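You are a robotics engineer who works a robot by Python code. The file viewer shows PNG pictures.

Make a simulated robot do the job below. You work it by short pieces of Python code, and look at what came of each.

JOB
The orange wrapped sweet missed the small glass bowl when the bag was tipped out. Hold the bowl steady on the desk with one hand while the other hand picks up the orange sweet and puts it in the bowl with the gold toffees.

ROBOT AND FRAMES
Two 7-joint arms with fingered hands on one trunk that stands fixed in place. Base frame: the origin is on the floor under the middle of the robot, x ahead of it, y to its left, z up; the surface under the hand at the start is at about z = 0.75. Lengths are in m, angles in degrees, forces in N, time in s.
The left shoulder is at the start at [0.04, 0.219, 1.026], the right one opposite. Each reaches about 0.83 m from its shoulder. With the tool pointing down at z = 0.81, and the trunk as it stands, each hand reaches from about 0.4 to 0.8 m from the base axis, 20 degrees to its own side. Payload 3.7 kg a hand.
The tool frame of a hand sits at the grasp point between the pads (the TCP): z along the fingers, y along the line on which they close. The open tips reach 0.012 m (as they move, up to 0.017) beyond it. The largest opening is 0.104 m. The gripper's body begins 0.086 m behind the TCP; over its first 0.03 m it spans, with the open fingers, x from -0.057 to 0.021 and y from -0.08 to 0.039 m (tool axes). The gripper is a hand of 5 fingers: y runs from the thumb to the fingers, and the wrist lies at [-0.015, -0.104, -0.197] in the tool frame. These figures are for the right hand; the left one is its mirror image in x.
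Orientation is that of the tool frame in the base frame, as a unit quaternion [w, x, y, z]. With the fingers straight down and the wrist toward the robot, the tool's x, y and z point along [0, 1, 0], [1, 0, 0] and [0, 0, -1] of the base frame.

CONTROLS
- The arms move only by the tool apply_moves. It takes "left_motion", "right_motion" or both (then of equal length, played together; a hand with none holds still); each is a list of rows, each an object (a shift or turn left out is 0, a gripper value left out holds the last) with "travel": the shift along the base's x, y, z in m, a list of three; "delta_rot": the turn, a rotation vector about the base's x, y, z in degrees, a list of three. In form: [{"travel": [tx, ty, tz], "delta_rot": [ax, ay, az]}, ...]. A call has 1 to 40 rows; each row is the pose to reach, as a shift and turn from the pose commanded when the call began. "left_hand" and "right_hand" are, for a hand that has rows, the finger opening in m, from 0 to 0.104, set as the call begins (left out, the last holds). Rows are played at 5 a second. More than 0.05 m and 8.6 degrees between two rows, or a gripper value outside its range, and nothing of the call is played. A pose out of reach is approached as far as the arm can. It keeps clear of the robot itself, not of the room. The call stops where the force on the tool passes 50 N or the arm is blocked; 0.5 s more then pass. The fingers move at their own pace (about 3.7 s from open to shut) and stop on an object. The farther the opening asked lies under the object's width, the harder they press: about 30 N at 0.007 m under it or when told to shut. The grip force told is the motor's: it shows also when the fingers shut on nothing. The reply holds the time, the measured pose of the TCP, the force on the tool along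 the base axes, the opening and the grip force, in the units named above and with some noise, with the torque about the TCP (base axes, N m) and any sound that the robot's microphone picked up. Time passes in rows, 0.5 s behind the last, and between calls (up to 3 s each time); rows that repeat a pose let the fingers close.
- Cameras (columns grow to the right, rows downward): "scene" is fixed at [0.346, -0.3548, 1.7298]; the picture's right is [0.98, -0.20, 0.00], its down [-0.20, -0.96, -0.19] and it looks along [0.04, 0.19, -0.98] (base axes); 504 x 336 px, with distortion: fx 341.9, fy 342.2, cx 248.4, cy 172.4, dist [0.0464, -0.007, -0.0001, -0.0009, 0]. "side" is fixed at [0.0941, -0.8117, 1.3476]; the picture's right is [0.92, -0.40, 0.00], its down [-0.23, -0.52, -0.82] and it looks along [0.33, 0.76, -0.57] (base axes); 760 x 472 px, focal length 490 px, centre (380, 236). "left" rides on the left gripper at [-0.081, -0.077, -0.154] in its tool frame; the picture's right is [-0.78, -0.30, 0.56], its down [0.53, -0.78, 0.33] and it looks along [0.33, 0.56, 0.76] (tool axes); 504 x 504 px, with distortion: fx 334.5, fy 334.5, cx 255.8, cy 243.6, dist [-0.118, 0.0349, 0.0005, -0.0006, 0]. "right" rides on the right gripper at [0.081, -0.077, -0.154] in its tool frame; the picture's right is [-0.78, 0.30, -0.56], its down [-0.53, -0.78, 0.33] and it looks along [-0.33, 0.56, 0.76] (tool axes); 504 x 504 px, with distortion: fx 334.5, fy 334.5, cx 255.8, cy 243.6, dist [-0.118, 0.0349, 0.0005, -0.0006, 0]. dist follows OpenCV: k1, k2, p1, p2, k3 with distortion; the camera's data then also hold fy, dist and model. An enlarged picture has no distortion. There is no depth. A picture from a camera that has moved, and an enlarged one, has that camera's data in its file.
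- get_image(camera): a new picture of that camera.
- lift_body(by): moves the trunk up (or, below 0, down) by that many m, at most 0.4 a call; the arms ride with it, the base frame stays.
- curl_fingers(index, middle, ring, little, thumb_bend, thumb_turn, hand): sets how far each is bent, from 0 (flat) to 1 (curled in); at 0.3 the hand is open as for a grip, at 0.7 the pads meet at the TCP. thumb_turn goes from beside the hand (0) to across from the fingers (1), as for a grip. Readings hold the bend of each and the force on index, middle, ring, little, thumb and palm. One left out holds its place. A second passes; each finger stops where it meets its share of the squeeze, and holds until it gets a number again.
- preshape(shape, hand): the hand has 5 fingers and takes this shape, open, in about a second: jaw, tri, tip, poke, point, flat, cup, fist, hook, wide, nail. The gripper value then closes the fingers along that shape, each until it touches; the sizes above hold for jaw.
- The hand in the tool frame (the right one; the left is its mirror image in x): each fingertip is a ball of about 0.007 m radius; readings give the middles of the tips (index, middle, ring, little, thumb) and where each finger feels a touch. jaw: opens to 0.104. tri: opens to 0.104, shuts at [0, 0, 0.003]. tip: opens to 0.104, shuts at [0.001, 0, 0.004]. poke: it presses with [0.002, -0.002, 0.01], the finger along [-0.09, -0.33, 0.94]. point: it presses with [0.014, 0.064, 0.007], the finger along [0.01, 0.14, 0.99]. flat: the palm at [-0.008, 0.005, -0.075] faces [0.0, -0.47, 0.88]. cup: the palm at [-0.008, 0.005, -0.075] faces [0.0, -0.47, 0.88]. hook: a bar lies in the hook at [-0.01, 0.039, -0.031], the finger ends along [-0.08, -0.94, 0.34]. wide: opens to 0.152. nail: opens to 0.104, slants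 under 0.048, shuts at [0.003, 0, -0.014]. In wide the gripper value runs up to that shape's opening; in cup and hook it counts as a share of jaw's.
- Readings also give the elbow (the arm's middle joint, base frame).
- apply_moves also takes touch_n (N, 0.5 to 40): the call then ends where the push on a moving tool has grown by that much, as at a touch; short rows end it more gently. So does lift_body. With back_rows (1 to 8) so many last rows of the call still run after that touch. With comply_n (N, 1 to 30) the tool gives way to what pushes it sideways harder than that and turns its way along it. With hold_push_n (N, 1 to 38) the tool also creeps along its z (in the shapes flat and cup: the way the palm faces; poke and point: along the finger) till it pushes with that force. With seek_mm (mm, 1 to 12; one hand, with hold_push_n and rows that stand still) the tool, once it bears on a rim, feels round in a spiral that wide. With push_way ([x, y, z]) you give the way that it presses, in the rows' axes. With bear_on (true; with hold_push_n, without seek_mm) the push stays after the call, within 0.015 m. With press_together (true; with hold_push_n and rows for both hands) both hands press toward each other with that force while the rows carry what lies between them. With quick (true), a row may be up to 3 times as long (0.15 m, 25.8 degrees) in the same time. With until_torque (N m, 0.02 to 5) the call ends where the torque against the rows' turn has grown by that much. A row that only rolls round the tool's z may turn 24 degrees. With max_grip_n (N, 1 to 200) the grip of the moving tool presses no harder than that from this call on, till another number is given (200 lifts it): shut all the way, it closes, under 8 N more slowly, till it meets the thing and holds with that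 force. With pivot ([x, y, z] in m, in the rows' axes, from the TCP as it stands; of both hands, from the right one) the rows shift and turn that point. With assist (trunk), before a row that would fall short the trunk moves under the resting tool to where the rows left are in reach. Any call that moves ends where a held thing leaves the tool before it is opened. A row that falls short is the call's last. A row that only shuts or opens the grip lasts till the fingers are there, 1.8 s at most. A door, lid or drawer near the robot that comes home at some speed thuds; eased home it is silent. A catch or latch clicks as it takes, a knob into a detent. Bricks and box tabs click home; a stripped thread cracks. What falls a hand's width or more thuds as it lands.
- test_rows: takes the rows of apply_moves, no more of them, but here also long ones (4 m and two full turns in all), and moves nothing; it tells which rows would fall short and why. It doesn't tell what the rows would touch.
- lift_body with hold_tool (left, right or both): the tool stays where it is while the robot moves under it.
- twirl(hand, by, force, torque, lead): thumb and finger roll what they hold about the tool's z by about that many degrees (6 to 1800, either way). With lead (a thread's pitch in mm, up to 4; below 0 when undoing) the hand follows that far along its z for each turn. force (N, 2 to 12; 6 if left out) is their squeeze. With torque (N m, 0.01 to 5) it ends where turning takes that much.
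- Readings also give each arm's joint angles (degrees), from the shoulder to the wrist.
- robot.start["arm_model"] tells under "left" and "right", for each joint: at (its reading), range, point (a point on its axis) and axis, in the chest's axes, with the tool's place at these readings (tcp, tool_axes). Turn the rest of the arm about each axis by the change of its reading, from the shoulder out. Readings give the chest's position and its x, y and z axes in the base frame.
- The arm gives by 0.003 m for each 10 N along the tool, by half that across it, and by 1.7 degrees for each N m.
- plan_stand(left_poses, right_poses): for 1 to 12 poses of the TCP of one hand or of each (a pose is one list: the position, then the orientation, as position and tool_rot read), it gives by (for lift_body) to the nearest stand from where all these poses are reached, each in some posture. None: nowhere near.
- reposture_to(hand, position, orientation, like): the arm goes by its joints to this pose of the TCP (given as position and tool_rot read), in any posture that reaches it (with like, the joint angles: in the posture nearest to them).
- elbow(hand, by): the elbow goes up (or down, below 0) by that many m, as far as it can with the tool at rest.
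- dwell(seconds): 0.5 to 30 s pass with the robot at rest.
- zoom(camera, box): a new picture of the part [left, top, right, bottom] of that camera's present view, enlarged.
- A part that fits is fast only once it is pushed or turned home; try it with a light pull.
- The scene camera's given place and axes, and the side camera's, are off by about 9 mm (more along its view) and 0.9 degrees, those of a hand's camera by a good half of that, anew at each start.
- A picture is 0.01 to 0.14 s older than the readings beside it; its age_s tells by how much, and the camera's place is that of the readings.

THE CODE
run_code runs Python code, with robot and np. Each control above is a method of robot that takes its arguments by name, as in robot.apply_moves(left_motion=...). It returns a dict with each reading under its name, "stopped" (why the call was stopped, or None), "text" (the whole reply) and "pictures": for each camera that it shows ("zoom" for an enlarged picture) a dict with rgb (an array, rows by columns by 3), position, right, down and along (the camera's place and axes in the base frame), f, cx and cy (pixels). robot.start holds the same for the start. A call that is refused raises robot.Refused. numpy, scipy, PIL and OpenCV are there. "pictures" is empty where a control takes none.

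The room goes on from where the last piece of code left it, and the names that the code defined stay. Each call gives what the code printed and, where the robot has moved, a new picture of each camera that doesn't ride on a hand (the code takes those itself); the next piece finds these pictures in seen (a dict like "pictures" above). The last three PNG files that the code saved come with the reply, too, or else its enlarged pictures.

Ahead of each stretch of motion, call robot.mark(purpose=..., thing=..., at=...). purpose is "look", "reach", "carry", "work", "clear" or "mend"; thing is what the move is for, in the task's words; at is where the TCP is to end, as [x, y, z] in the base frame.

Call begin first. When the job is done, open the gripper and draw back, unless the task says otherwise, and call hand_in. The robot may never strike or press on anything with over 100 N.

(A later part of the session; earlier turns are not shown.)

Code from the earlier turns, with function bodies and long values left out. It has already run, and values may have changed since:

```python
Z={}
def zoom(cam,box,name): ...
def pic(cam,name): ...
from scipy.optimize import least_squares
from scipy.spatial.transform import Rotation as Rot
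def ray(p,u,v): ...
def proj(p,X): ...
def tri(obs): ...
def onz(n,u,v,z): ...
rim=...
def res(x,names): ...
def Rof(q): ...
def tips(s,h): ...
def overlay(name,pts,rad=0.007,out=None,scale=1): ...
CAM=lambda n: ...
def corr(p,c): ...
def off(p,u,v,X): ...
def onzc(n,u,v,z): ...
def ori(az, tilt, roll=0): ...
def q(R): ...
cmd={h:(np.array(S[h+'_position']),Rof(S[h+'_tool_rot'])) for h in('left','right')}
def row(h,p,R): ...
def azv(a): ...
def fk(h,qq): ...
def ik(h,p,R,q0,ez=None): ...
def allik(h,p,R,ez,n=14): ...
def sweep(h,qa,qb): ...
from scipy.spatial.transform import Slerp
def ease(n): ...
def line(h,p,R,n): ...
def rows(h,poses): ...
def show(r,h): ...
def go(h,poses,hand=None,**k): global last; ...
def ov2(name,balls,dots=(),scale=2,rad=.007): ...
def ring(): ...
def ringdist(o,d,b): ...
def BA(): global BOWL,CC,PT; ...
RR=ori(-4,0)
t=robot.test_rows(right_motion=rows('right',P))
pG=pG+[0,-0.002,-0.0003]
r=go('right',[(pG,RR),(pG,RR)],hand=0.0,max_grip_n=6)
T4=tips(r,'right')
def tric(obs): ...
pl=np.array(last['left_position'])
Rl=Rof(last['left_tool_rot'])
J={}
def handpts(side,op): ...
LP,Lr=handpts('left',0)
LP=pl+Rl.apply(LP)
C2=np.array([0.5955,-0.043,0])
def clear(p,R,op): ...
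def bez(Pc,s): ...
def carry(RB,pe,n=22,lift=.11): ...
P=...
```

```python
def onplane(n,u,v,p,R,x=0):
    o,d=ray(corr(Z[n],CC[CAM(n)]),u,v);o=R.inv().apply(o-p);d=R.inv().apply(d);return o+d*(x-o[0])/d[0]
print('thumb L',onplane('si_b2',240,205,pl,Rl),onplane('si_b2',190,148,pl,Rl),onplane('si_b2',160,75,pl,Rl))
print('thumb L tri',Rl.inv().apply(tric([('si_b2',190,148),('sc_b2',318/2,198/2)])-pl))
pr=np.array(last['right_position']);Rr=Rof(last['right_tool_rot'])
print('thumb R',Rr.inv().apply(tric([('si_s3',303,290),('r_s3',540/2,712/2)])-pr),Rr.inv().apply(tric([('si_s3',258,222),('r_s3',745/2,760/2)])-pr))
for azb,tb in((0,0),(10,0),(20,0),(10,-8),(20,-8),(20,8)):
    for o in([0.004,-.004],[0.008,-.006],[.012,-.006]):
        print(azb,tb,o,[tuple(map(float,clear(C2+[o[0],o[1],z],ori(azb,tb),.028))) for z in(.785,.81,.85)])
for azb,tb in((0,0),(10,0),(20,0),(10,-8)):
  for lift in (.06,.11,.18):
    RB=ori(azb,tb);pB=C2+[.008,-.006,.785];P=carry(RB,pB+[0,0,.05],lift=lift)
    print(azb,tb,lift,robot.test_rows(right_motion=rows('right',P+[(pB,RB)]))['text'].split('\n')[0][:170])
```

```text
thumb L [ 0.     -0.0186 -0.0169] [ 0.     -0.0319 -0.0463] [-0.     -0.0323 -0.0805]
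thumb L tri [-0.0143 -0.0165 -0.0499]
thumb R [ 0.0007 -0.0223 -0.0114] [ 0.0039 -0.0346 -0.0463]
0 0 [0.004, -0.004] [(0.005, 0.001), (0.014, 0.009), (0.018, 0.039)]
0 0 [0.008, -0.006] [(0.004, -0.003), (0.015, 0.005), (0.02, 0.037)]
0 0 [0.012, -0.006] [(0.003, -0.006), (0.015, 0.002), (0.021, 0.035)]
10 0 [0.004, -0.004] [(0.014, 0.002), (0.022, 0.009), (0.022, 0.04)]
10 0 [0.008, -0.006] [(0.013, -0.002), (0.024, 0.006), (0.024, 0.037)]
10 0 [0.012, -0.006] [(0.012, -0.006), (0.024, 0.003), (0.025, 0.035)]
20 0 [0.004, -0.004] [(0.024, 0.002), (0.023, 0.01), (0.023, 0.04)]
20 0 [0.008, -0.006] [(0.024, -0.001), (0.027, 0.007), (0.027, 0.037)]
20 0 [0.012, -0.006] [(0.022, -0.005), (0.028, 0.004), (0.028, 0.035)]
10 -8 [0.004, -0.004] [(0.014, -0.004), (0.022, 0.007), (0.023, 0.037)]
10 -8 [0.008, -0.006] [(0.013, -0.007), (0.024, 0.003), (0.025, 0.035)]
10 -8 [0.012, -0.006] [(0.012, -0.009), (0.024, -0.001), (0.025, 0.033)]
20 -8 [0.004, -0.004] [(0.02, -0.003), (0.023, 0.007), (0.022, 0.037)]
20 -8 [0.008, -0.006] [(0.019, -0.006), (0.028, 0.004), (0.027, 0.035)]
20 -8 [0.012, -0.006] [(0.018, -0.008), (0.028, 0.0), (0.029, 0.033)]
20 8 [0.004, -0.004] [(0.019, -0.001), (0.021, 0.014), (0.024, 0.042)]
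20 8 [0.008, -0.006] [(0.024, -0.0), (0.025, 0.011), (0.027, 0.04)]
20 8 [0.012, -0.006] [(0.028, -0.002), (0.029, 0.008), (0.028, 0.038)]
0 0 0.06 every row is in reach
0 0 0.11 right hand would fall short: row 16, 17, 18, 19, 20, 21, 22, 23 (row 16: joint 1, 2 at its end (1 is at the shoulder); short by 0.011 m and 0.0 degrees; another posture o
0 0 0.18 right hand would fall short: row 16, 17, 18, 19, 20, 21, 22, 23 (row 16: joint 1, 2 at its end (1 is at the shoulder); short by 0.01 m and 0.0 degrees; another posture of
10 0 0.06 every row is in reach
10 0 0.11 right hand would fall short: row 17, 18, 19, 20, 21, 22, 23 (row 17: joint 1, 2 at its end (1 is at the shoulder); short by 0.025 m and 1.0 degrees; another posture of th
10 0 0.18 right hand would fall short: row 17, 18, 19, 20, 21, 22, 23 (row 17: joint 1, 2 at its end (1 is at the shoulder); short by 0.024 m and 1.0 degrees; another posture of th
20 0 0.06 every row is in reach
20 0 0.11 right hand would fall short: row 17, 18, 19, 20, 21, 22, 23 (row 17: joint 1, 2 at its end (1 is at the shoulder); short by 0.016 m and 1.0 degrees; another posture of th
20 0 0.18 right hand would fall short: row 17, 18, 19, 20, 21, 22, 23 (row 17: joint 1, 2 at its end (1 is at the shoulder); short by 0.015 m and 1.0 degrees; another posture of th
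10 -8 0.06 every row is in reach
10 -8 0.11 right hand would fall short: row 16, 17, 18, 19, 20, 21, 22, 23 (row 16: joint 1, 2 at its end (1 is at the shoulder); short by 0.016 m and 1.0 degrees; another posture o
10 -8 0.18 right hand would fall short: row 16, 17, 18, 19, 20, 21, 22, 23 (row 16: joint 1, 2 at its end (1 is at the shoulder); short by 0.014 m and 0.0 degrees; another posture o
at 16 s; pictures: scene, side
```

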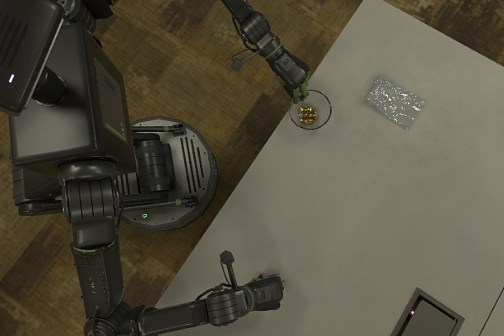

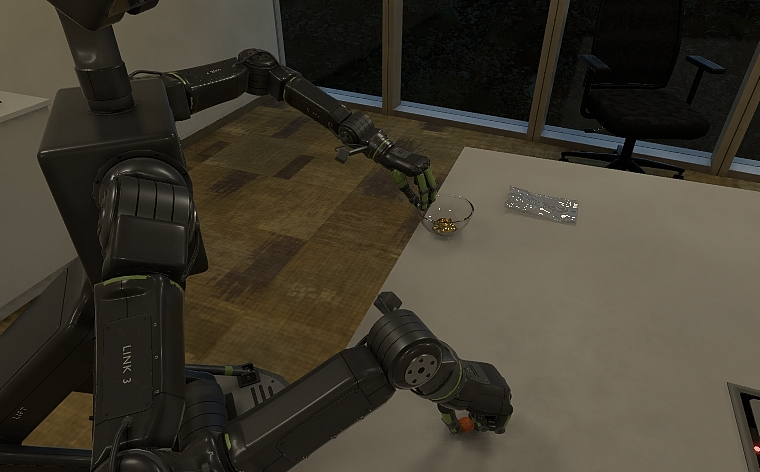

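```python
def handpts(side,op):
    h=op/2;d=np.array([0,h,0])
    ch=[([J['iM'],J['iP']+d*.4,J['iD']+d*.75,[-.009,.007+h,.004]],.009),([J['mM'],J['mP']+d*.4,J['mD']+d*.75,[.008,.007+h,.004]],.009),
    ([[0,-.007-h,.003],[0,-.018-h*.8,-.013],[0,-.032-h*.5,-.046]],.011),([[0,-.033-h*.5,-.055],[0,-.04,-.1]],.017),
    ([[.03,.025,-.08],[.028,.02,-.035],[.027,.0,-.042]],.01),([[.048,.015,-.085],[.044,.015,-.045],[.04,.0,-.048]],.01),
    ([[0,.015,-.095],[.005,-.06,-.135]],.022),([[.035,.01,-.095],[.03,-.06,-.135]],.022),([[.015,-.06,-.14],[.015,-.104,-.197]],.042),
    ([[-.081,-.077,-.154],[-.085,-.083,-.163]],.026),([[-.081,-.083,-.163],[0,-.07,-.16]],.01)]
    P=[];r=[]
    for c,rad in ch:
        c=np.array(c,float)
        for a,b in zip(c,c[1:]):
            for s in np.linspace(0,1,6):P.append(a+(b-a)*s);r.append(rad)
    P=np.array(P)
    if side=='right':P[:,0]*=-1
    return P,np.array(r)
LP,Lr=handpts('left',0);LP=pl+Rl.apply(LP)
for azb,tb in((25,8),(25,14),(30,10)):
    for o in([0.0,-.009],[0.003,-.009],[.007,-.009]):
        print(azb,tb,o,[tuple(map(float,clear(C2+[o[0],o[1],z],ori(azb,tb),.030))) for z in(.782,.81,.85)])
qN=np.array(last['right_joint angles'])
def ik7(p,R,q0,q7):
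    def f(x):
        a,b,P=fk('right',list(x)+[q7]);return list((a-p)*1000)+list((b*R.inv()).as_rotvec(degrees=True)*2)
    r=least_squares(f,q0[:6]);x=np.array(list(r.x)+[q7]);return x,np.abs(r.fun).max(),fk('right',x)[2][3]
def carry(RB,pe,n=20,lift=.05,pw=1.0,side=0):
    p0,Ra=cmd['right'];sl=Slerp([0,1],Rot.concatenate([Ra,RB]))
    Pc=[p0,p0+[0,0,lift],pe+[-.01+side,-.04,.03],pe];out=[]
    for s in np.arange(1,n+1)/n:
        s=0.7*s+0.3*s*s*(3-2*s);p=bez(Pc,s)
        f=np.clip(np.linalg.norm((p-p0)[:2])/np.linalg.norm((pe-p0)[:2]),0,1);out.append((p,sl(f**pw)))
    return out
RB=ori(25,10);pB=C2+[.003,-.009,.783]
for pw in(1.0,1.6):
    P=carry(RB,pB+[0,0,.05],pw=pw);x=qN
    print(pw,robot.test_rows(right_motion=rows('right',P+[(pB,RB)]))['text'].split('\n')[0][:170],max(np.linalg.norm(a[0]-b[0]) for a,b in zip(P,P[1:])))
    for p,R in P+[(pB,RB)]:
        x,e,el=ik7(p,R,x,-172);print(p,x.round(0),round(e,1),el,'over desk by %.3f'%((el[0]-el[1]-0.553)/1.414),*clear(p,R,.016))
```

```text
25 8 [0.0, -0.009] [(0.018, 0.002), (0.019, 0.013), (0.024, 0.037)]
25 8 [0.003, -0.009] [(0.021, 0.004), (0.022, 0.015), (0.026, 0.039)]
25 8 [0.007, -0.009] [(0.024, 0.003), (0.025, 0.013), (0.03, 0.04)]
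25 14 [0.0, -0.009] [(0.015, -0.003), (0.017, 0.011), (0.025, 0.036)]
25 14 [0.003, -0.009] [(0.017, -0.001), (0.02, 0.013), (0.027, 0.038)]
25 14 [0.007, -0.009] [(0.021, 0.002), (0.023, 0.015), (0.03, 0.039)]
30 10 [0.0, -0.009] [(0.015, -0.0), (0.016, 0.012), (0.022, 0.037)]
30 10 [0.003, -0.009] [(0.017, 0.002), (0.018, 0.013), (0.024, 0.038)]
30 10 [0.007, -0.009] [(0.021, 0.004), (0.022, 0.014), (0.028, 0.039)]
1.0 every row is in reach 0.04108475991691846
[ 0.3736 -0.4891  0.7685] [ -26.   59.   39.  115. -117.   72. -172.] 0.0 [-0.0122 -0.4987  0.8793] over desk by -0.047 0.433 0.398
[ 0.3765 -0.4837  0.7746] [ -23.   58.   38.  115. -118.   74. -172.] 0.0 [-0.0056 -0.4966  0.8732] over desk by -0.044 0.428 0.395
[ 0.3817 -0.474   0.7812] [ -18.   57.   36.  116. -119.   78. -172.] 0.0 [ 0.0056 -0.4924  0.8627] over desk by -0.039 0.42 0.388
[ 0.3896 -0.4594  0.7882] [ -12.   55.   32.  118. -121.   82. -172.] 0.0 [ 0.0222 -0.4855  0.8489] over desk by -0.032 0.406 0.374
[ 0.4    -0.4401  0.7953] [  -4.   52.   28.  119. -124.   86. -172.] 0.0 [ 0.0443 -0.4755  0.8336] over desk by -0.023 0.389 0.352
[ 0.4128 -0.4161  0.8025] [   3.   48.   23.  120. -127.   91. -172.] 0.0 [ 0.0711 -0.462   0.8187] over desk by -0.014 0.367 0.325
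[ 0.4279 -0.3879  0.8095] [  11.   44.   18.  121. -131.   95. -172.] 0.0 [ 0.1009 -0.445   0.8062] over desk by -0.005 0.342 0.294
[ 0.4448 -0.3563  0.8162] [  17.   39.   13.  121. -135.   99. -172.] 0.0 [ 0.1315 -0.4249  0.7971] over desk by 0.002 0.314 0.259
[ 0.463  -0.3221  0.8224] [  23.   35.    7.  121. -139.  101. -172.] 0.0 [ 0.1609 -0.4028  0.7919] over desk by 0.008 0.284 0.221
[ 0.4819 -0.2863  0.828 ] [  28.   30.    2.  120. -143.  102. -172.] 0.0 [ 0.1874 -0.3797  0.7901] over desk by 0.010 0.245 0.182
[ 0.5008 -0.2502  0.8327] [  32.   26.   -3.  118. -146.  102. -172.] 0.0 [ 0.2105 -0.3568  0.7912] over desk by 0.010 0.206 0.143
[ 0.5193 -0.2148  0.8366] [  36.   22.   -8.  115. -149.  101. -172.] 0.0 [ 0.23   -0.3352  0.7945] over desk by 0.009 0.168 0.107
[ 0.5367 -0.1813  0.8394] [  39.   18.  -12.  111. -151.   99. -172.] 0.0 [ 0.246  -0.3155  0.7994] over desk by 0.006 0.133 0.074
[ 0.5524 -0.1505  0.8413] [  42.   15.  -15.  107. -153.   97. -172.] 0.0 [ 0.259  -0.2983  0.8051] over desk by 0.003 0.103 0.045
[ 0.5661 -0.1233  0.842 ] [  44.   13.  -18.  104. -154.   94. -172.] 0.0 [ 0.2693 -0.2838  0.811 ] over desk by 0.000 0.076 0.027
[ 0.5774 -0.1003  0.8418] [  46.   11.  -21.  100. -155.   92. -172.] 0.0 [ 0.2772 -0.2719  0.8165] over desk by -0.003 0.054 0.022
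[ 0.5862 -0.0817  0.8406] [  47.    9.  -23.   97. -155.   90. -172.] 0.0 [ 0.2829 -0.2627  0.821 ] over desk by -0.005 0.039 0.019
[ 0.5926 -0.0677  0.8386] [  48.    8.  -24.   95. -155.   88. -172.] 0.0 [ 0.2865 -0.2559  0.8241] over desk by -0.007 0.029 0.024
[ 0.5966 -0.0579  0.836 ] [  48.    7.  -25.   94. -156.   87. -172.] 0.0 [ 0.2884 -0.2513  0.8257] over desk by -0.009 0.023 0.03
[ 0.5985 -0.052   0.833 ] [  48.    7.  -26.   93. -156.   86. -172.] 0.0 [ 0.2888 -0.2487  0.8257] over desk by -0.011 0.02 0.033
[ 0.5985 -0.052   0.783 ] [  43.    8.  -28.   91. -157.   79. -172.] 0.0 [ 0.2696 -0.2568  0.8049] over desk by -0.019 0.019 0.006
1.6 every row is in reach 0.04108475991691846
[ 0.3736 -0.4891  0.7685] [ -26.   59.   39.  115. -118.   72. -172.] 0.0 [-0.0117 -0.4981  0.878 ] over desk by -0.047 0.433 0.398
[ 0.3765 -0.4837  0.7746] [ -22.   58.   37.  116. -119.   76. -172.] 0.0 [-0.0033 -0.4943  0.8682] over desk by -0.044 0.428 0.394
[ 0.3817 -0.474   0.7812] [ -15.   55.   35.  117. -121.   80. -172.] 0.0 [ 0.0111 -0.4871  0.853 ] over desk by -0.039 0.418 0.386
[ 0.3896 -0.4594  0.7882] [  -8.   52.   31.  118. -124.   86. -172.] 0.0 [ 0.032  -0.4764  0.835 ] over desk by -0.032 0.403 0.374
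[ 0.4    -0.4401  0.7953] [  -0.   48.   27.  119. -128.   92. -172.] 0.0 [ 0.0583 -0.4621  0.8173] over desk by -0.023 0.384 0.353
[ 0.4128 -0.4161  0.8025] [   7.   44.   23.  121. -133.   97. -172.] 0.0 [ 0.0883 -0.4443  0.8024] over desk by -0.014 0.36 0.326
[ 0.4279 -0.3879  0.8095] [  14.   39.   18.  122. -137.  102. -172.] 0.0 [ 0.1195 -0.4237  0.7916] over desk by -0.007 0.334 0.295
[ 0.4448 -0.3563  0.8162] [  20.   34.   13.  122. -142.  105. -172.] 0.0 [ 0.1497 -0.401   0.785 ] over desk by -0.002 0.304 0.26
[ 0.463  -0.3221  0.8224] [  25.   29.    8.  121. -146.  107. -172.] 0.0 [ 0.1771 -0.3773  0.7823] over desk by 0.001 0.274 0.222
[ 0.4819 -0.2863  0.828 ] [  30.   25.    3.  120. -150.  107. -172.] 0.0 [ 0.2008 -0.3537  0.7826] over desk by 0.001 0.243 0.182
[ 0.5008 -0.2502  0.8327] [  33.   21.   -2.  118. -153.  107. -172.] 0.0 [ 0.2207 -0.3314  0.7853] over desk by -0.001 0.207 0.144
[ 0.5193 -0.2148  0.8366] [  36.   17.   -6.  115. -156.  105. -172.] 0.0 [ 0.2371 -0.3114  0.7898] over desk by -0.003 0.169 0.107
[ 0.5367 -0.1813  0.8394] [  39.   14.  -10.  111. -157.  103. -172.] 0.0 [ 0.2505 -0.2944  0.7955] over desk by -0.006 0.134 0.074
[ 0.5524 -0.1505  0.8413] [  41.   12.  -14.  107. -158.  100. -172.] 0.0 [ 0.2614 -0.2806  0.8018] over desk by -0.008 0.104 0.045
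[ 0.5661 -0.1233  0.842 ] [  43.   10.  -17.  104. -158.   96. -172.] 0.0 [ 0.2703 -0.2699  0.8084] over desk by -0.009 0.077 0.027
[ 0.5774 -0.1003  0.8418] [  45.    9.  -19.  100. -157.   93. -172.] 0.0 [ 0.2774 -0.262   0.8145] over desk by -0.010 0.055 0.022
[ 0.5862 -0.0817  0.8406] [  47.    8.  -22.   97. -157.   91. -172.] 0.0 [ 0.2828 -0.2563  0.8196] over desk by -0.010 0.039 0.019
[ 0.5926 -0.0677  0.8386] [  48.    7.  -23.   95. -156.   88. -172.] 0.0 [ 0.2864 -0.2525  0.8233] over desk by -0.010 0.029 0.024
[ 0.5966 -0.0579  0.836 ] [  48.    7.  -25.   94. -156.   87. -172.] 0.0 [ 0.2883 -0.25    0.8254] over desk by -0.010 0.023 0.03
[ 0.5985 -0.052   0.833 ] [  48.    7.  -26.   93. -156.   86. -172.] 0.0 [ 0.2888 -0.2487  0.8257] over desk by -0.011 0.02 0.033
[ 0.5985 -0.052   0.783 ] [  43.    8.  -28.   91. -157.   79. -172.] 0.0 [ 0.2696 -0.2568  0.8049] over desk by -0.019 0.019 0.006
at 16 s; pictures: scene, side
```

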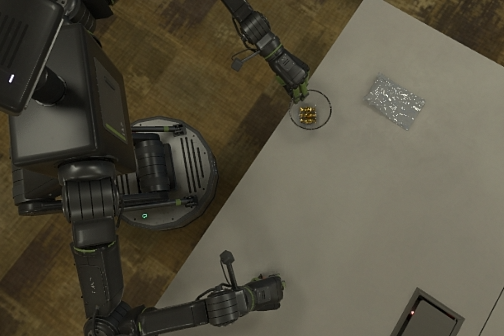

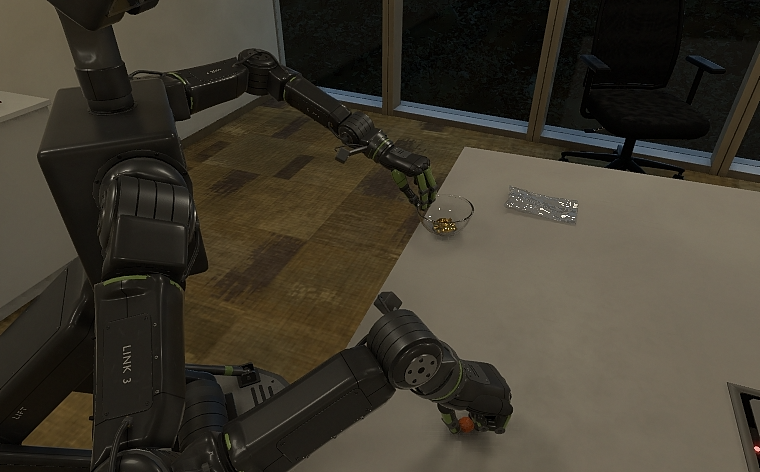

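```python
def ikaz(p,tilt,ez,q0,az0):
    def f(x):
        a,b,P=fk('right',list(x[:6])+[-172]);return list((a-p)*1000)+list((b*ori(x[6],tilt).inv()).as_rotvec(degrees=True)*2)+[(P[3][2]-ez)*1000]
    r=least_squares(f,list(q0[:6])+[az0]);return np.array(list(r.x[:6])+[-172]),r.x[6],np.abs(r.fun).max()
def carry2(pe,ez,tilt=10,n=22,lift=.07,verbose=False):
    p0,Ra=cmd['right'];Pc=[p0,p0+[0,0,lift],pe+[-.01,-.04,.035],pe];out=[];x=qN;az=-4
    for s in np.arange(1,n+1)/n:
        s=0.6*s+0.4*s*s*(3-2*s);p=bez(Pc,s)
        f=np.clip(np.linalg.norm((p-p0)[:2])/np.linalg.norm((pe-p0)[:2]),0,1)
        x,az,e=ikaz(p,tilt*f,0.872+(ez-0.872)*min(1,f*5)*(1-f**3),x,az);out.append((p,ori(az,tilt*f)))
        if verbose:print(p,round(az,1),x.round(0),round(e,1),fk('right',x)[2][3],*clear(*out[-1],.016))
    return out,az
for ez in(.85,.86,.872,.885):
    P,azb=carry2(pB+[0,0,.05],ez,verbose=ez==.86)
    print(ez,azb,robot.test_rows(right_motion=rows('right',P+[(pB,P[-1][1])]))['text'].split('\n')[0][:170],max(np.linalg.norm(a[0]-b[0]) for a,b in zip(P,P[1:])))
```

```text
0.85 36.32457630798274 every row is in reach 0.03890214388594248
[ 0.3733 -0.4897  0.769 ] -4.6 [ -24.   58.   38.  115. -119.   74. -172.] 0.0 [-0.0099 -0.4952  0.8719] 0.433 0.398
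[ 0.3752 -0.486   0.7759] -4.1 [ -23.   58.   38.  115. -118.   75. -172.] 0.0 [-0.0056 -0.4956  0.8714] 0.43 0.397
[ 0.379  -0.479   0.7832] -3.0 [ -21.   58.   37.  116. -118.   77. -172.] 0.0 [ 0.0009 -0.4961  0.8704] 0.425 0.394
[ 0.3849 -0.4682  0.7909] -1.3 [ -17.   59.   35.  117. -118.   78. -172.] 0.0 [ 0.0103 -0.4965  0.8689] 0.417 0.384
[ 0.393  -0.4531  0.7986] 0.9 [ -13.   59.   32.  118. -117.   80. -172.] 0.0 [ 0.0229 -0.4964  0.8668] 0.405 0.366
[ 0.4034 -0.4337  0.8063] 3.8 [  -7.   59.   27.  118. -117.   81. -172.] 0.0 [ 0.0392 -0.4955  0.8642] 0.391 0.345
[ 0.416  -0.4103  0.8137] 7.1 [  -0.   58.   21.  119. -118.   83. -172.] 0.0 [ 0.0595 -0.493   0.861 ] 0.373 0.318
[ 0.4305 -0.3831  0.8206] 11.1 [   8.   58.   14.  119. -118.   84. -172.] 0.0 [ 0.0824 -0.49    0.8602] 0.349 0.288
[ 0.4466 -0.3528  0.827 ] 15.3 [  16.   56.    5.  118. -118.   84. -172.] 0.0 [ 0.108  -0.4849  0.8604] 0.315 0.254
[ 0.4639 -0.3203  0.8326] 19.5 [  24.   54.   -3.  117. -118.   84. -172.] 0.0 [ 0.1357 -0.4765  0.8607] 0.279 0.218
[ 0.4819 -0.2863  0.8373] 23.3 [  32.   51.  -11.  115. -119.   84. -172.] 0.0 [ 0.164  -0.4645  0.8612] 0.242 0.182
[ 0.4999 -0.2521  0.8411] 26.6 [  38.   47.  -18.  113. -121.   84. -172.] 0.0 [ 0.1915 -0.4491  0.862 ] 0.205 0.146
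[ 0.5174 -0.2185  0.844 ] 29.3 [  43.   43.  -23.  110. -122.   83. -172.] 0.0 [ 0.2168 -0.4311  0.8629] 0.169 0.112
[ 0.534  -0.1865  0.8458] 31.3 [  47.   39.  -28.  107. -124.   83. -172.] 0.0 [ 0.2388 -0.4116  0.8641] 0.136 0.081
[ 0.5491 -0.157   0.8466] 32.8 [  50.   35.  -31.  104. -126.   82. -172.] 0.0 [ 0.2571 -0.3918  0.8654] 0.107 0.053
[ 0.5624 -0.1306  0.8465] 33.9 [  53.   31.  -34.  101. -128.   80. -172.] 0.0 [ 0.2718 -0.373   0.8667] 0.082 0.034
[ 0.5736 -0.108   0.8456] 34.6 [  54.   28.  -36.   98. -130.   79. -172.] 0.0 [ 0.2829 -0.3562  0.8681] 0.059 0.029
[ 0.5826 -0.0893  0.8439] 35.0 [  55.   25.  -37.   95. -131.   78. -172.] 0.0 [ 0.291  -0.3422  0.8693] 0.042 0.022
[ 0.5894 -0.0747  0.8416] 35.4 [  56.   23.  -38.   93. -132.   77. -172.] 0.0 [ 0.2966 -0.3314  0.8703] 0.03 0.022
[ 0.5942 -0.0639  0.8389] 35.7 [  57.   21.  -40.   91. -133.   76. -172.] 0.0 [ 0.3002 -0.3239  0.8711] 0.023 0.026
[ 0.5971 -0.0565  0.8359] 36.0 [  57.   21.  -40.   90. -133.   75. -172.] 0.0 [ 0.3022 -0.3196  0.8717] 0.018 0.03
[ 0.5985 -0.052   0.833 ] 36.3 [  57.   20.  -41.   89. -133.   74. -172.] 0.0 [ 0.3031 -0.3177  0.872 ] 0.016 0.031
0.86 36.32457630798263 every row is in reach 0.03890214388594248
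0.872 36.32457630798268 every row is in reach 0.03890214388594248
0.885 36.324576307982824 every row is in reach 0.03890214388594248
at 16 s; pictures: scene, side
```

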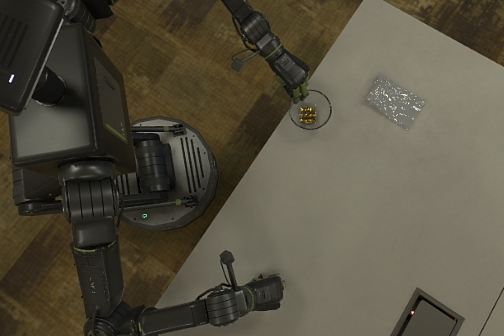

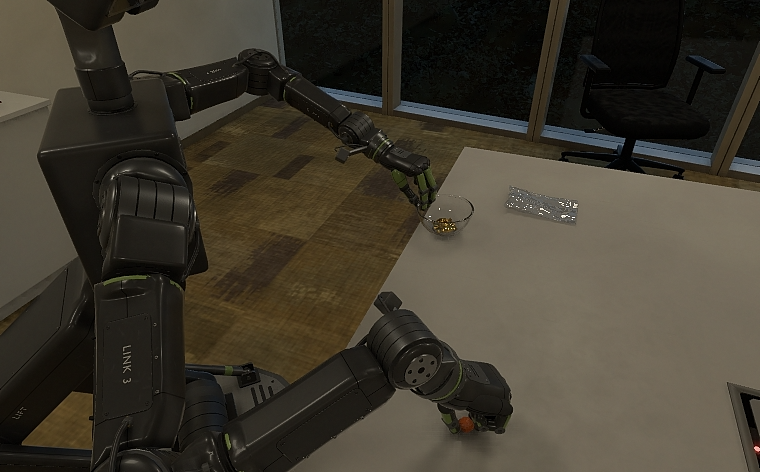

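```python
r=robot.dwell(seconds=0.5);last=r;show(r,'right')
ff=r['right_finger forces']
if ff[4]>3 and ff[0]+ff[1]>3 and r['right_opening']>.009:
    pB=C2+[.008,-.012,.783]
    P,azb=carry2(pB+[0,0,.05],.86);RB=P[-1][1]
    t=robot.test_rows(right_motion=rows('right',P+[(pB,RB)]));print(t['text'])
    if t['text'].startswith('every row'):
        robot.mark(purpose='carry',thing='orange wrapped sweet',at=[float(a) for a in pB])
        r=go('right',P);show(r,'both');print(P[-1][0])
        zoom('right',[100,160,400,460],'r_c1');ov2('r_c1',[],[],scale=2)
        zoom('left',[170,130,490,450],'l_c1');ov2('l_c1',[],[],scale=2)
        zoom('side',[370,150,510,250],'si_c1');ov2('si_c1',[],[],scale=1)
else:
    zoom('right',[160,200,360,400],'r_s4')
```

```text
stopped None clock 16.3
right_position: [0.3715, -0.4886, 0.7647]
right_tool_rot: [0.0, 0.731, 0.682, 0.0]
right_ft_force: [0.0, 0.2, 0.7]
right_mean force: [-0.24, 0.07, 0.34]
right_torque: [0.0, 0.01, 0.01]
right_opening: 0.0122
right_grasp_force: 3.9
right_shape: tri
right_bend: [0.66, 0.66, 0.96, 0.97, 0.64, 1.0]
right_finger forces: [2.4, 2.8, 0.1, 0.0, 5.1, 0.0]
right_fingertips: [[0.0091, 0.0128, 0.0038], [-0.008, 0.0114, 0.0037], [-0.0244, -0.0074, -0.0565], [-0.0361, -0.0078, -0.0633], [-0.0002, -0.0165, 0.0031]]
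right_touch: [[0.0058, 0.0079, 0.0045], [-0.0054, 0.0074, 0.0055], -, -, [0.0, -0.0114, 0.0036]]
right_joint angles: [-24.9, 57.8, 38.5, 115.2, -118.4, 73.1, -172.6]
right_elbow: [-0.0133, -0.4946, 0.8716]
chest position: [0.0014, -0.0022, 1.0218]
every row is in reach
right fingertips at the last pose, as now bent (base frame): [[0.608, -0.038, 0.782], [0.618, -0.052, 0.782], [0.603, -0.083, 0.839], [0.608, -0.093, 0.845], [0.589, -0.062, 0.778]]
stopped None clock 21.6
left_position: [0.5637, 0.0046, 0.7949]
left_tool_rot: [0.214, 0.929, 0.295, 0.068]
left_ft_force: [-0.4, 1.2, 0.3]
left_torque: [0.01, 0.05, -0.01]
left_opening: 0.0
left_grasp_force: 5.9
left_shape: tri
left_bend: [0.69, 0.69, 1.0, 1.0, 0.7, 1.0]
left_finger forces: [3.9, 2.6, 0.0, 0.0, 6.4, 0.0]
left_fingertips: [[-0.0081, 0.005, 0.0037], [0.0088, 0.0079, 0.0042], [0.0253, -0.003, -0.0652], [0.037, -0.0048, -0.071], [0.0001, -0.0076, 0.0032]]
left_touch: [[-0.0108, 0.0016, 0.0041], [0.0093, 0.0019, 0.0044], -, -, [-0.0008, -0.0022, 0.0044]]
left_joint angles: [89.8, 36.0, -106.8, 94.5, -111.1, 10.7, -159.0]
left_elbow: [0.3083, 0.3901, 1.0146]
right_position: [0.6041, -0.0532, 0.8349]
right_tool_rot: [0.043, 0.456, 0.885, 0.077]
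right_ft_force: [0.6, -0.5, -0.3]
right_torque: [0.02, -0.03, -0.01]
right_opening: 0.0121
right_grasp_force: 5.0
right_shape: tri
right_bend: [0.65, 0.66, 1.0, 1.0, 0.63, 1.0]
right_finger forces: [2.7, 3.1, 0.0, 0.0, 4.4, 0.0]
right_fingertips: [[0.0091, 0.0128, 0.0038], [-0.008, 0.0114, 0.0037], [-0.0253, -0.0047, -0.0627], [-0.0355, -0.0056, -0.0682], [-0.0002, -0.0165, 0.0031]]
right_touch: [[0.0047, 0.0081, 0.0052], [-0.0047, 0.0087, 0.0053], -, -, [-0.0003, -0.011, 0.0033]]
right_joint angles: [64.1, 25.5, -52.1, 89.0, -128.0, 67.6, -165.5]
right_elbow: [0.3057, -0.341, 0.9015]
right joints allow a turn about the tool's z of: [140.0, 0.0]
chest position: [0.0031, 0.0001, 1.0203]
[ 0.6035 -0.055   0.833 ]
r_c1 (504, 504, 3) {'position': array([ 0.4731, -0.0453,  0.972 ]), 'right': array([ 0.6056, -0.5174,  0.6046]), 'down': array([-0.2646, -0.8474, -0.4603]), 'along': array([ 0.7506,  0.1187, -0.6501]), 'f': 525.3, 'cx': 261.6, 'cy': 137.9, 'age_s': 0.03}
l_c1 (504, 504, 3) {'position': array([0.4185, 0.0698, 0.9022]), 'right': array([-0.6467, -0.4284, -0.6311]), 'down': array([ 0.1192,  0.7605, -0.6383]), 'along': array([ 0.7534, -0.488 , -0.4407]), 'f': 485.6, 'cx': 131.2, 'cy': 176.7, 'age_s': 0.043}
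si_c1 (472, 760, 3) {'position': array([ 0.0941, -0.8117,  1.3476]), 'right': array([ 0.9155, -0.4022,  0.    ]), 'down': array([-0.2273, -0.5175, -0.825 ]), 'along': array([ 0.3318,  0.7553, -0.5652]), 'f': 2310.5, 'cx': 96.8, 'cy': 405.9, 'age_s': 0.048}
at 22 s; pictures: scene, side, r_c1.png, l_c1.png, si_c1.png
```

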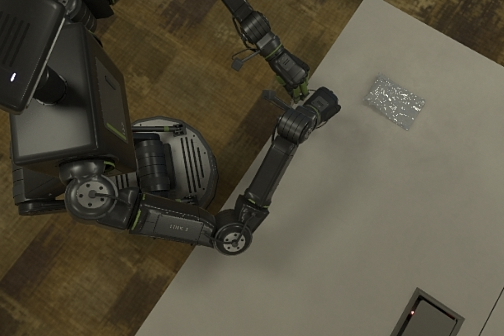

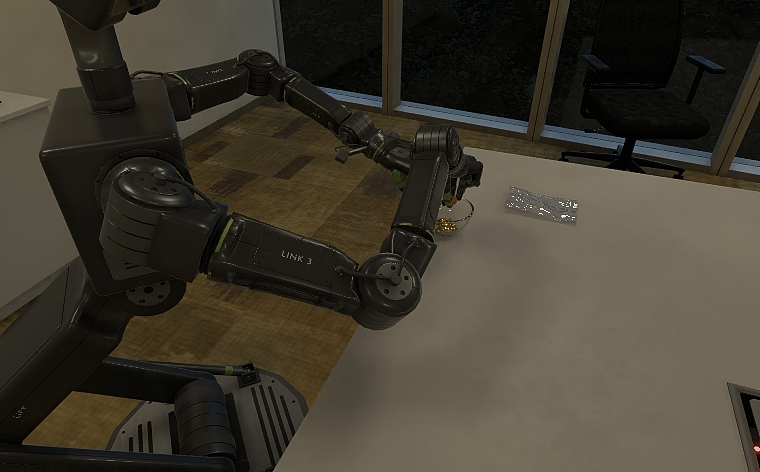

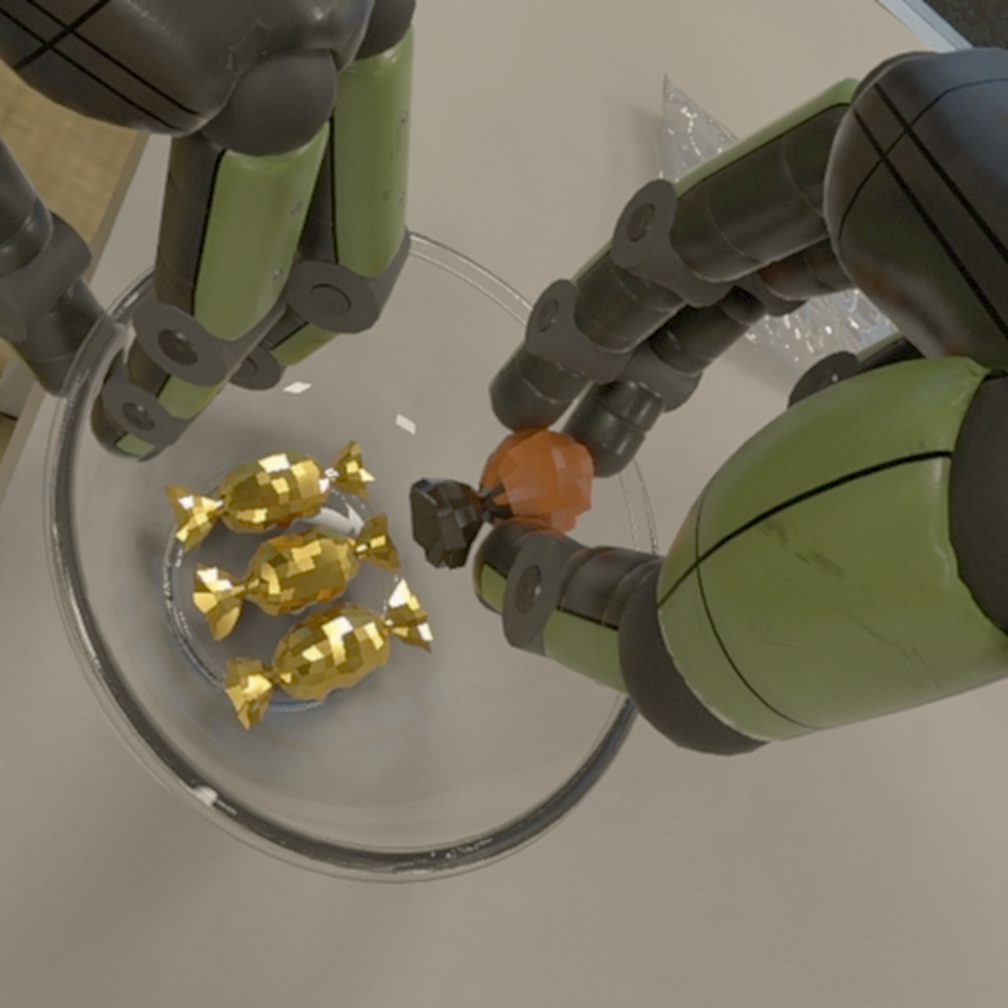

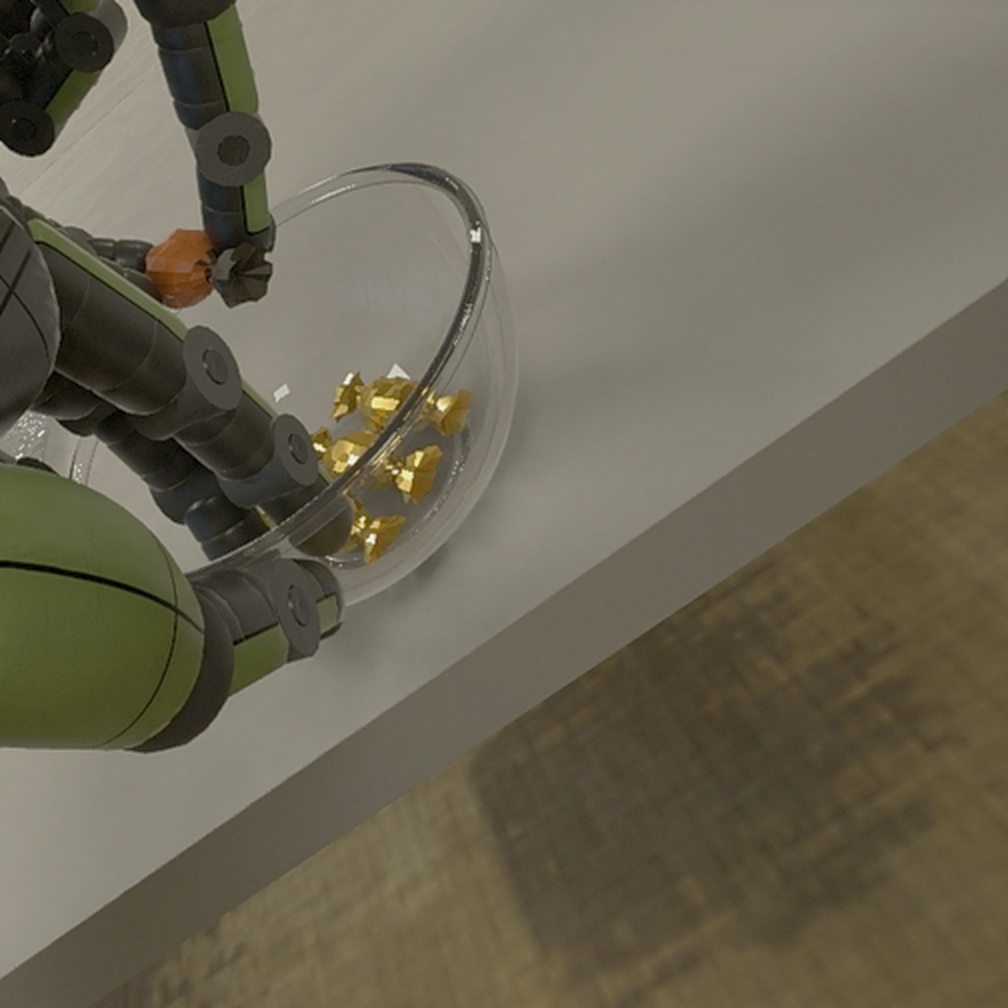

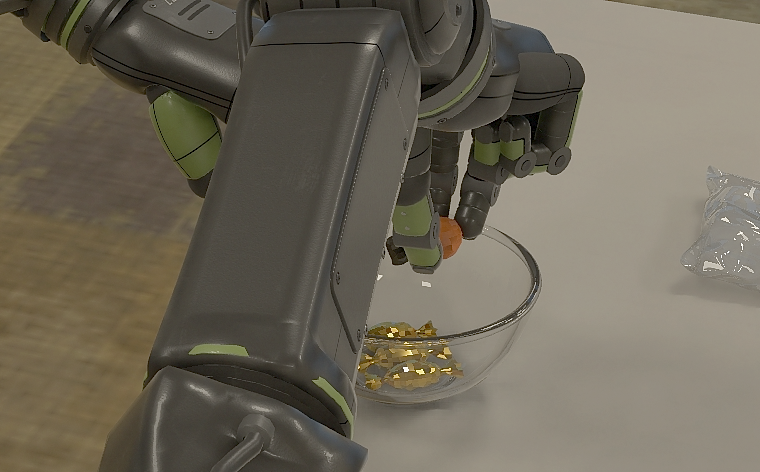

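```python
def fitrim(obs):
    def f(x):
        Rb=Rot.from_rotvec([x[3],x[4],0]);o=[]
        for n,u,v in obs:
            oo,d=ray(corr(Z[n],CC[CAM(n)]),u,v)
            o.append(ringdist(Rb.inv().apply(oo-x[:3]),Rb.inv().apply(d),np.array([0,0,0,BOWL[3]]))-.0022)
        return np.array(o)*1000
    r=least_squares(f,list(BOWL[:3])+[0,0],x_scale=.01)
    print(r.x[:3],'tilt',np.degrees(r.x[3:]),'rms mm',np.std(r.fun));return r.x
fitrim([(n,u,v) for n in rim for u,v in rim[n]])
ob=[('r_c1',u/2,v/2) for u,v in[(42,500),(75,645),(170,790),(290,864),(420,882),(550,830),(630,730),(652,520),(500,275),(430,236),(75,355)]]
ob+=[('l_c1',u/2,v/2) for u,v in[(400,163),(470,192),(494,260),(470,360),(400,460),(290,545),(300,194),(72,465)]]
ob+=[('si_c1',541,280),('si_c1',515,239),('si_c1',510,322),('si_c1',410,346)]
B2=fitrim(ob)
print(tric([('r_c1',302/2,573/2),('si_c1',400,354)]),tric([('r_c1',331/2,651/2),('si_c1',414,374),('l_c1',392/2,400/2)]))
print('sweet',tric([('r_c1',538/2,484/2),('l_c1',185/2,268/2)]))
```

```text
[ 0.5967 -0.0439  0.8056] tilt [0.1189 0.2717] rms mm 0.587608230016654
[ 0.5928 -0.0421  0.8067] tilt [-1.9815 -2.1978] rms mm 0.4817062252919876
[ 0.5931 -0.0445  0.7647] [ 0.5907 -0.0615  0.7654]
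sweet [ 0.6033 -0.0525  0.8294]
at 22 s; pictures: none, as the robot has not moved
```

```python
C2=np.array([B2[0],B2[1],0])
pl=np.array(last['left_position']);Rl=Rof(last['left_tool_rot']);LP,Lr=handpts('left',0);LP=pl+Rl.apply(LP)
pB=np.array([0.6008,-0.0555,0.7885])
print(clear(pB+[0.0005,.002,.001],RB,.03))
P=line('right',pB,RB,7)
t=robot.test_rows(right_motion=rows('right',P));print(t['text'])
if t['text'].startswith('every row'):
    robot.mark(purpose='carry',thing='orange wrapped sweet',at=[float(a) for a in pB])
    r=go('right',P);show(r,'both')
    zoom('right',[100,160,400,460],'r_c2');ov2('r_c2',[],[],scale=2)
    zoom('left',[170,130,490,450],'l_c2');ov2('l_c2',[],[],scale=2)
    zoom('side',[370,150,510,250],'si_c2');ov2('si_c2',[],[],scale=1)
```

```text
(np.float64(0.018), np.float64(0.006))
every row is in reach
right fingertips at the last pose, as now bent (base frame): [[0.605, -0.039, 0.788], [0.615, -0.052, 0.788], [0.601, -0.083, 0.851], [0.606, -0.093, 0.855], [0.587, -0.063, 0.783]]
stopped None clock 23.4
left_position: [0.5637, 0.0045, 0.7948]
left_tool_rot: [0.214, 0.929, 0.295, 0.068]
left_ft_force: [-0.9, 0.3, 0.9]
left_torque: [-0.03, 0.03, -0.03]
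left_opening: 0.0
left_grasp_force: 5.7
left_shape: tri
left_bend: [0.69, 0.69, 1.0, 1.0, 0.7, 1.0]
left_finger forces: [3.9, 2.2, 0.0, 0.1, 5.6, 0.0]
left_fingertips: [[-0.0097, 0.0059, 0.0038], [0.0088, 0.0079, 0.0042], [0.0253, -0.003, -0.0652], [0.037, -0.0048, -0.071], [0.0003, -0.0081, 0.003]]
left_touch: [[-0.0102, 0.0005, 0.0038], [0.0098, 0.0019, 0.0041], -, -, [-0.0012, -0.0026, 0.0036]]
left_joint angles: [89.6, 36.0, -106.8, 94.5, -111.3, 10.7, -159.0]
left_elbow: [0.3083, 0.3901, 1.0146]
right_position: [0.6002, -0.0536, 0.788]
right_tool_rot: [0.043, 0.457, 0.885, 0.077]
right_ft_force: [-0.1, 0.9, -0.7]
right_torque: [0.01, 0.01, -0.02]
right_opening: 0.0108
right_grasp_force: 4.6
right_shape: tri
right_bend: [0.65, 0.66, 1.0, 1.0, 0.64, 1.0]
right_finger forces: [2.9, 2.5, 0.0, 0.0, 4.1, 0.0]
right_fingertips: [[0.0091, 0.0128, 0.0038], [-0.008, 0.0114, 0.0037], [-0.0253, -0.0047, -0.0627], [-0.0355, -0.0056, -0.0682], [0.0007, -0.0172, 0.0017]]
right_touch: [[0.0054, 0.0076, 0.0047], [-0.0043, 0.009, 0.0061], -, -, [0.0004, -0.0116, 0.0053]]
right_joint angles: [61.3, 27.6, -57.2, 89.1, -129.5, 60.7, -163.7]
right_elbow: [0.2978, -0.348, 0.8911]
right joints allow a turn about the tool's z of: [140.0, -10.0]
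chest position: [0.0018, -0.0003, 1.0205]
r_c2 (504, 504, 3) {'position': array([ 0.4688, -0.0461,  0.9255]), 'right': array([ 0.6049, -0.5181,  0.6047]), 'down': array([-0.2644, -0.8469, -0.4612]), 'along': array([ 0.7511,  0.1191, -0.6493]), 'f': 525.3, 'cx': 261.6, 'cy': 137.9, 'age_s': 0.049}
l_c2 (504, 504, 3) {'position': array([0.4186, 0.0697, 0.9021]), 'right': array([-0.6468, -0.4285, -0.631 ]), 'down': array([ 0.1191,  0.7604, -0.6384]), 'along': array([ 0.7533, -0.488 , -0.4408]), 'f': 485.6, 'cx': 131.2, 'cy': 176.7, 'age_s': 0.029}
si_c2 (472, 760, 3) {'position': array([ 0.0941, -0.8117,  1.3476]), 'right': array([ 0.9155, -0.4022,  0.    ]), 'down': array([-0.2273, -0.5175, -0.825 ]), 'along': array([ 0.3318,  0.7553, -0.5652]), 'f': 2310.5, 'cx': 96.8, 'cy': 405.9, 'age_s': 0.034}
at 23 s; pictures: scene, side, r_c2.png, l_c2.png, si_c2.png
```

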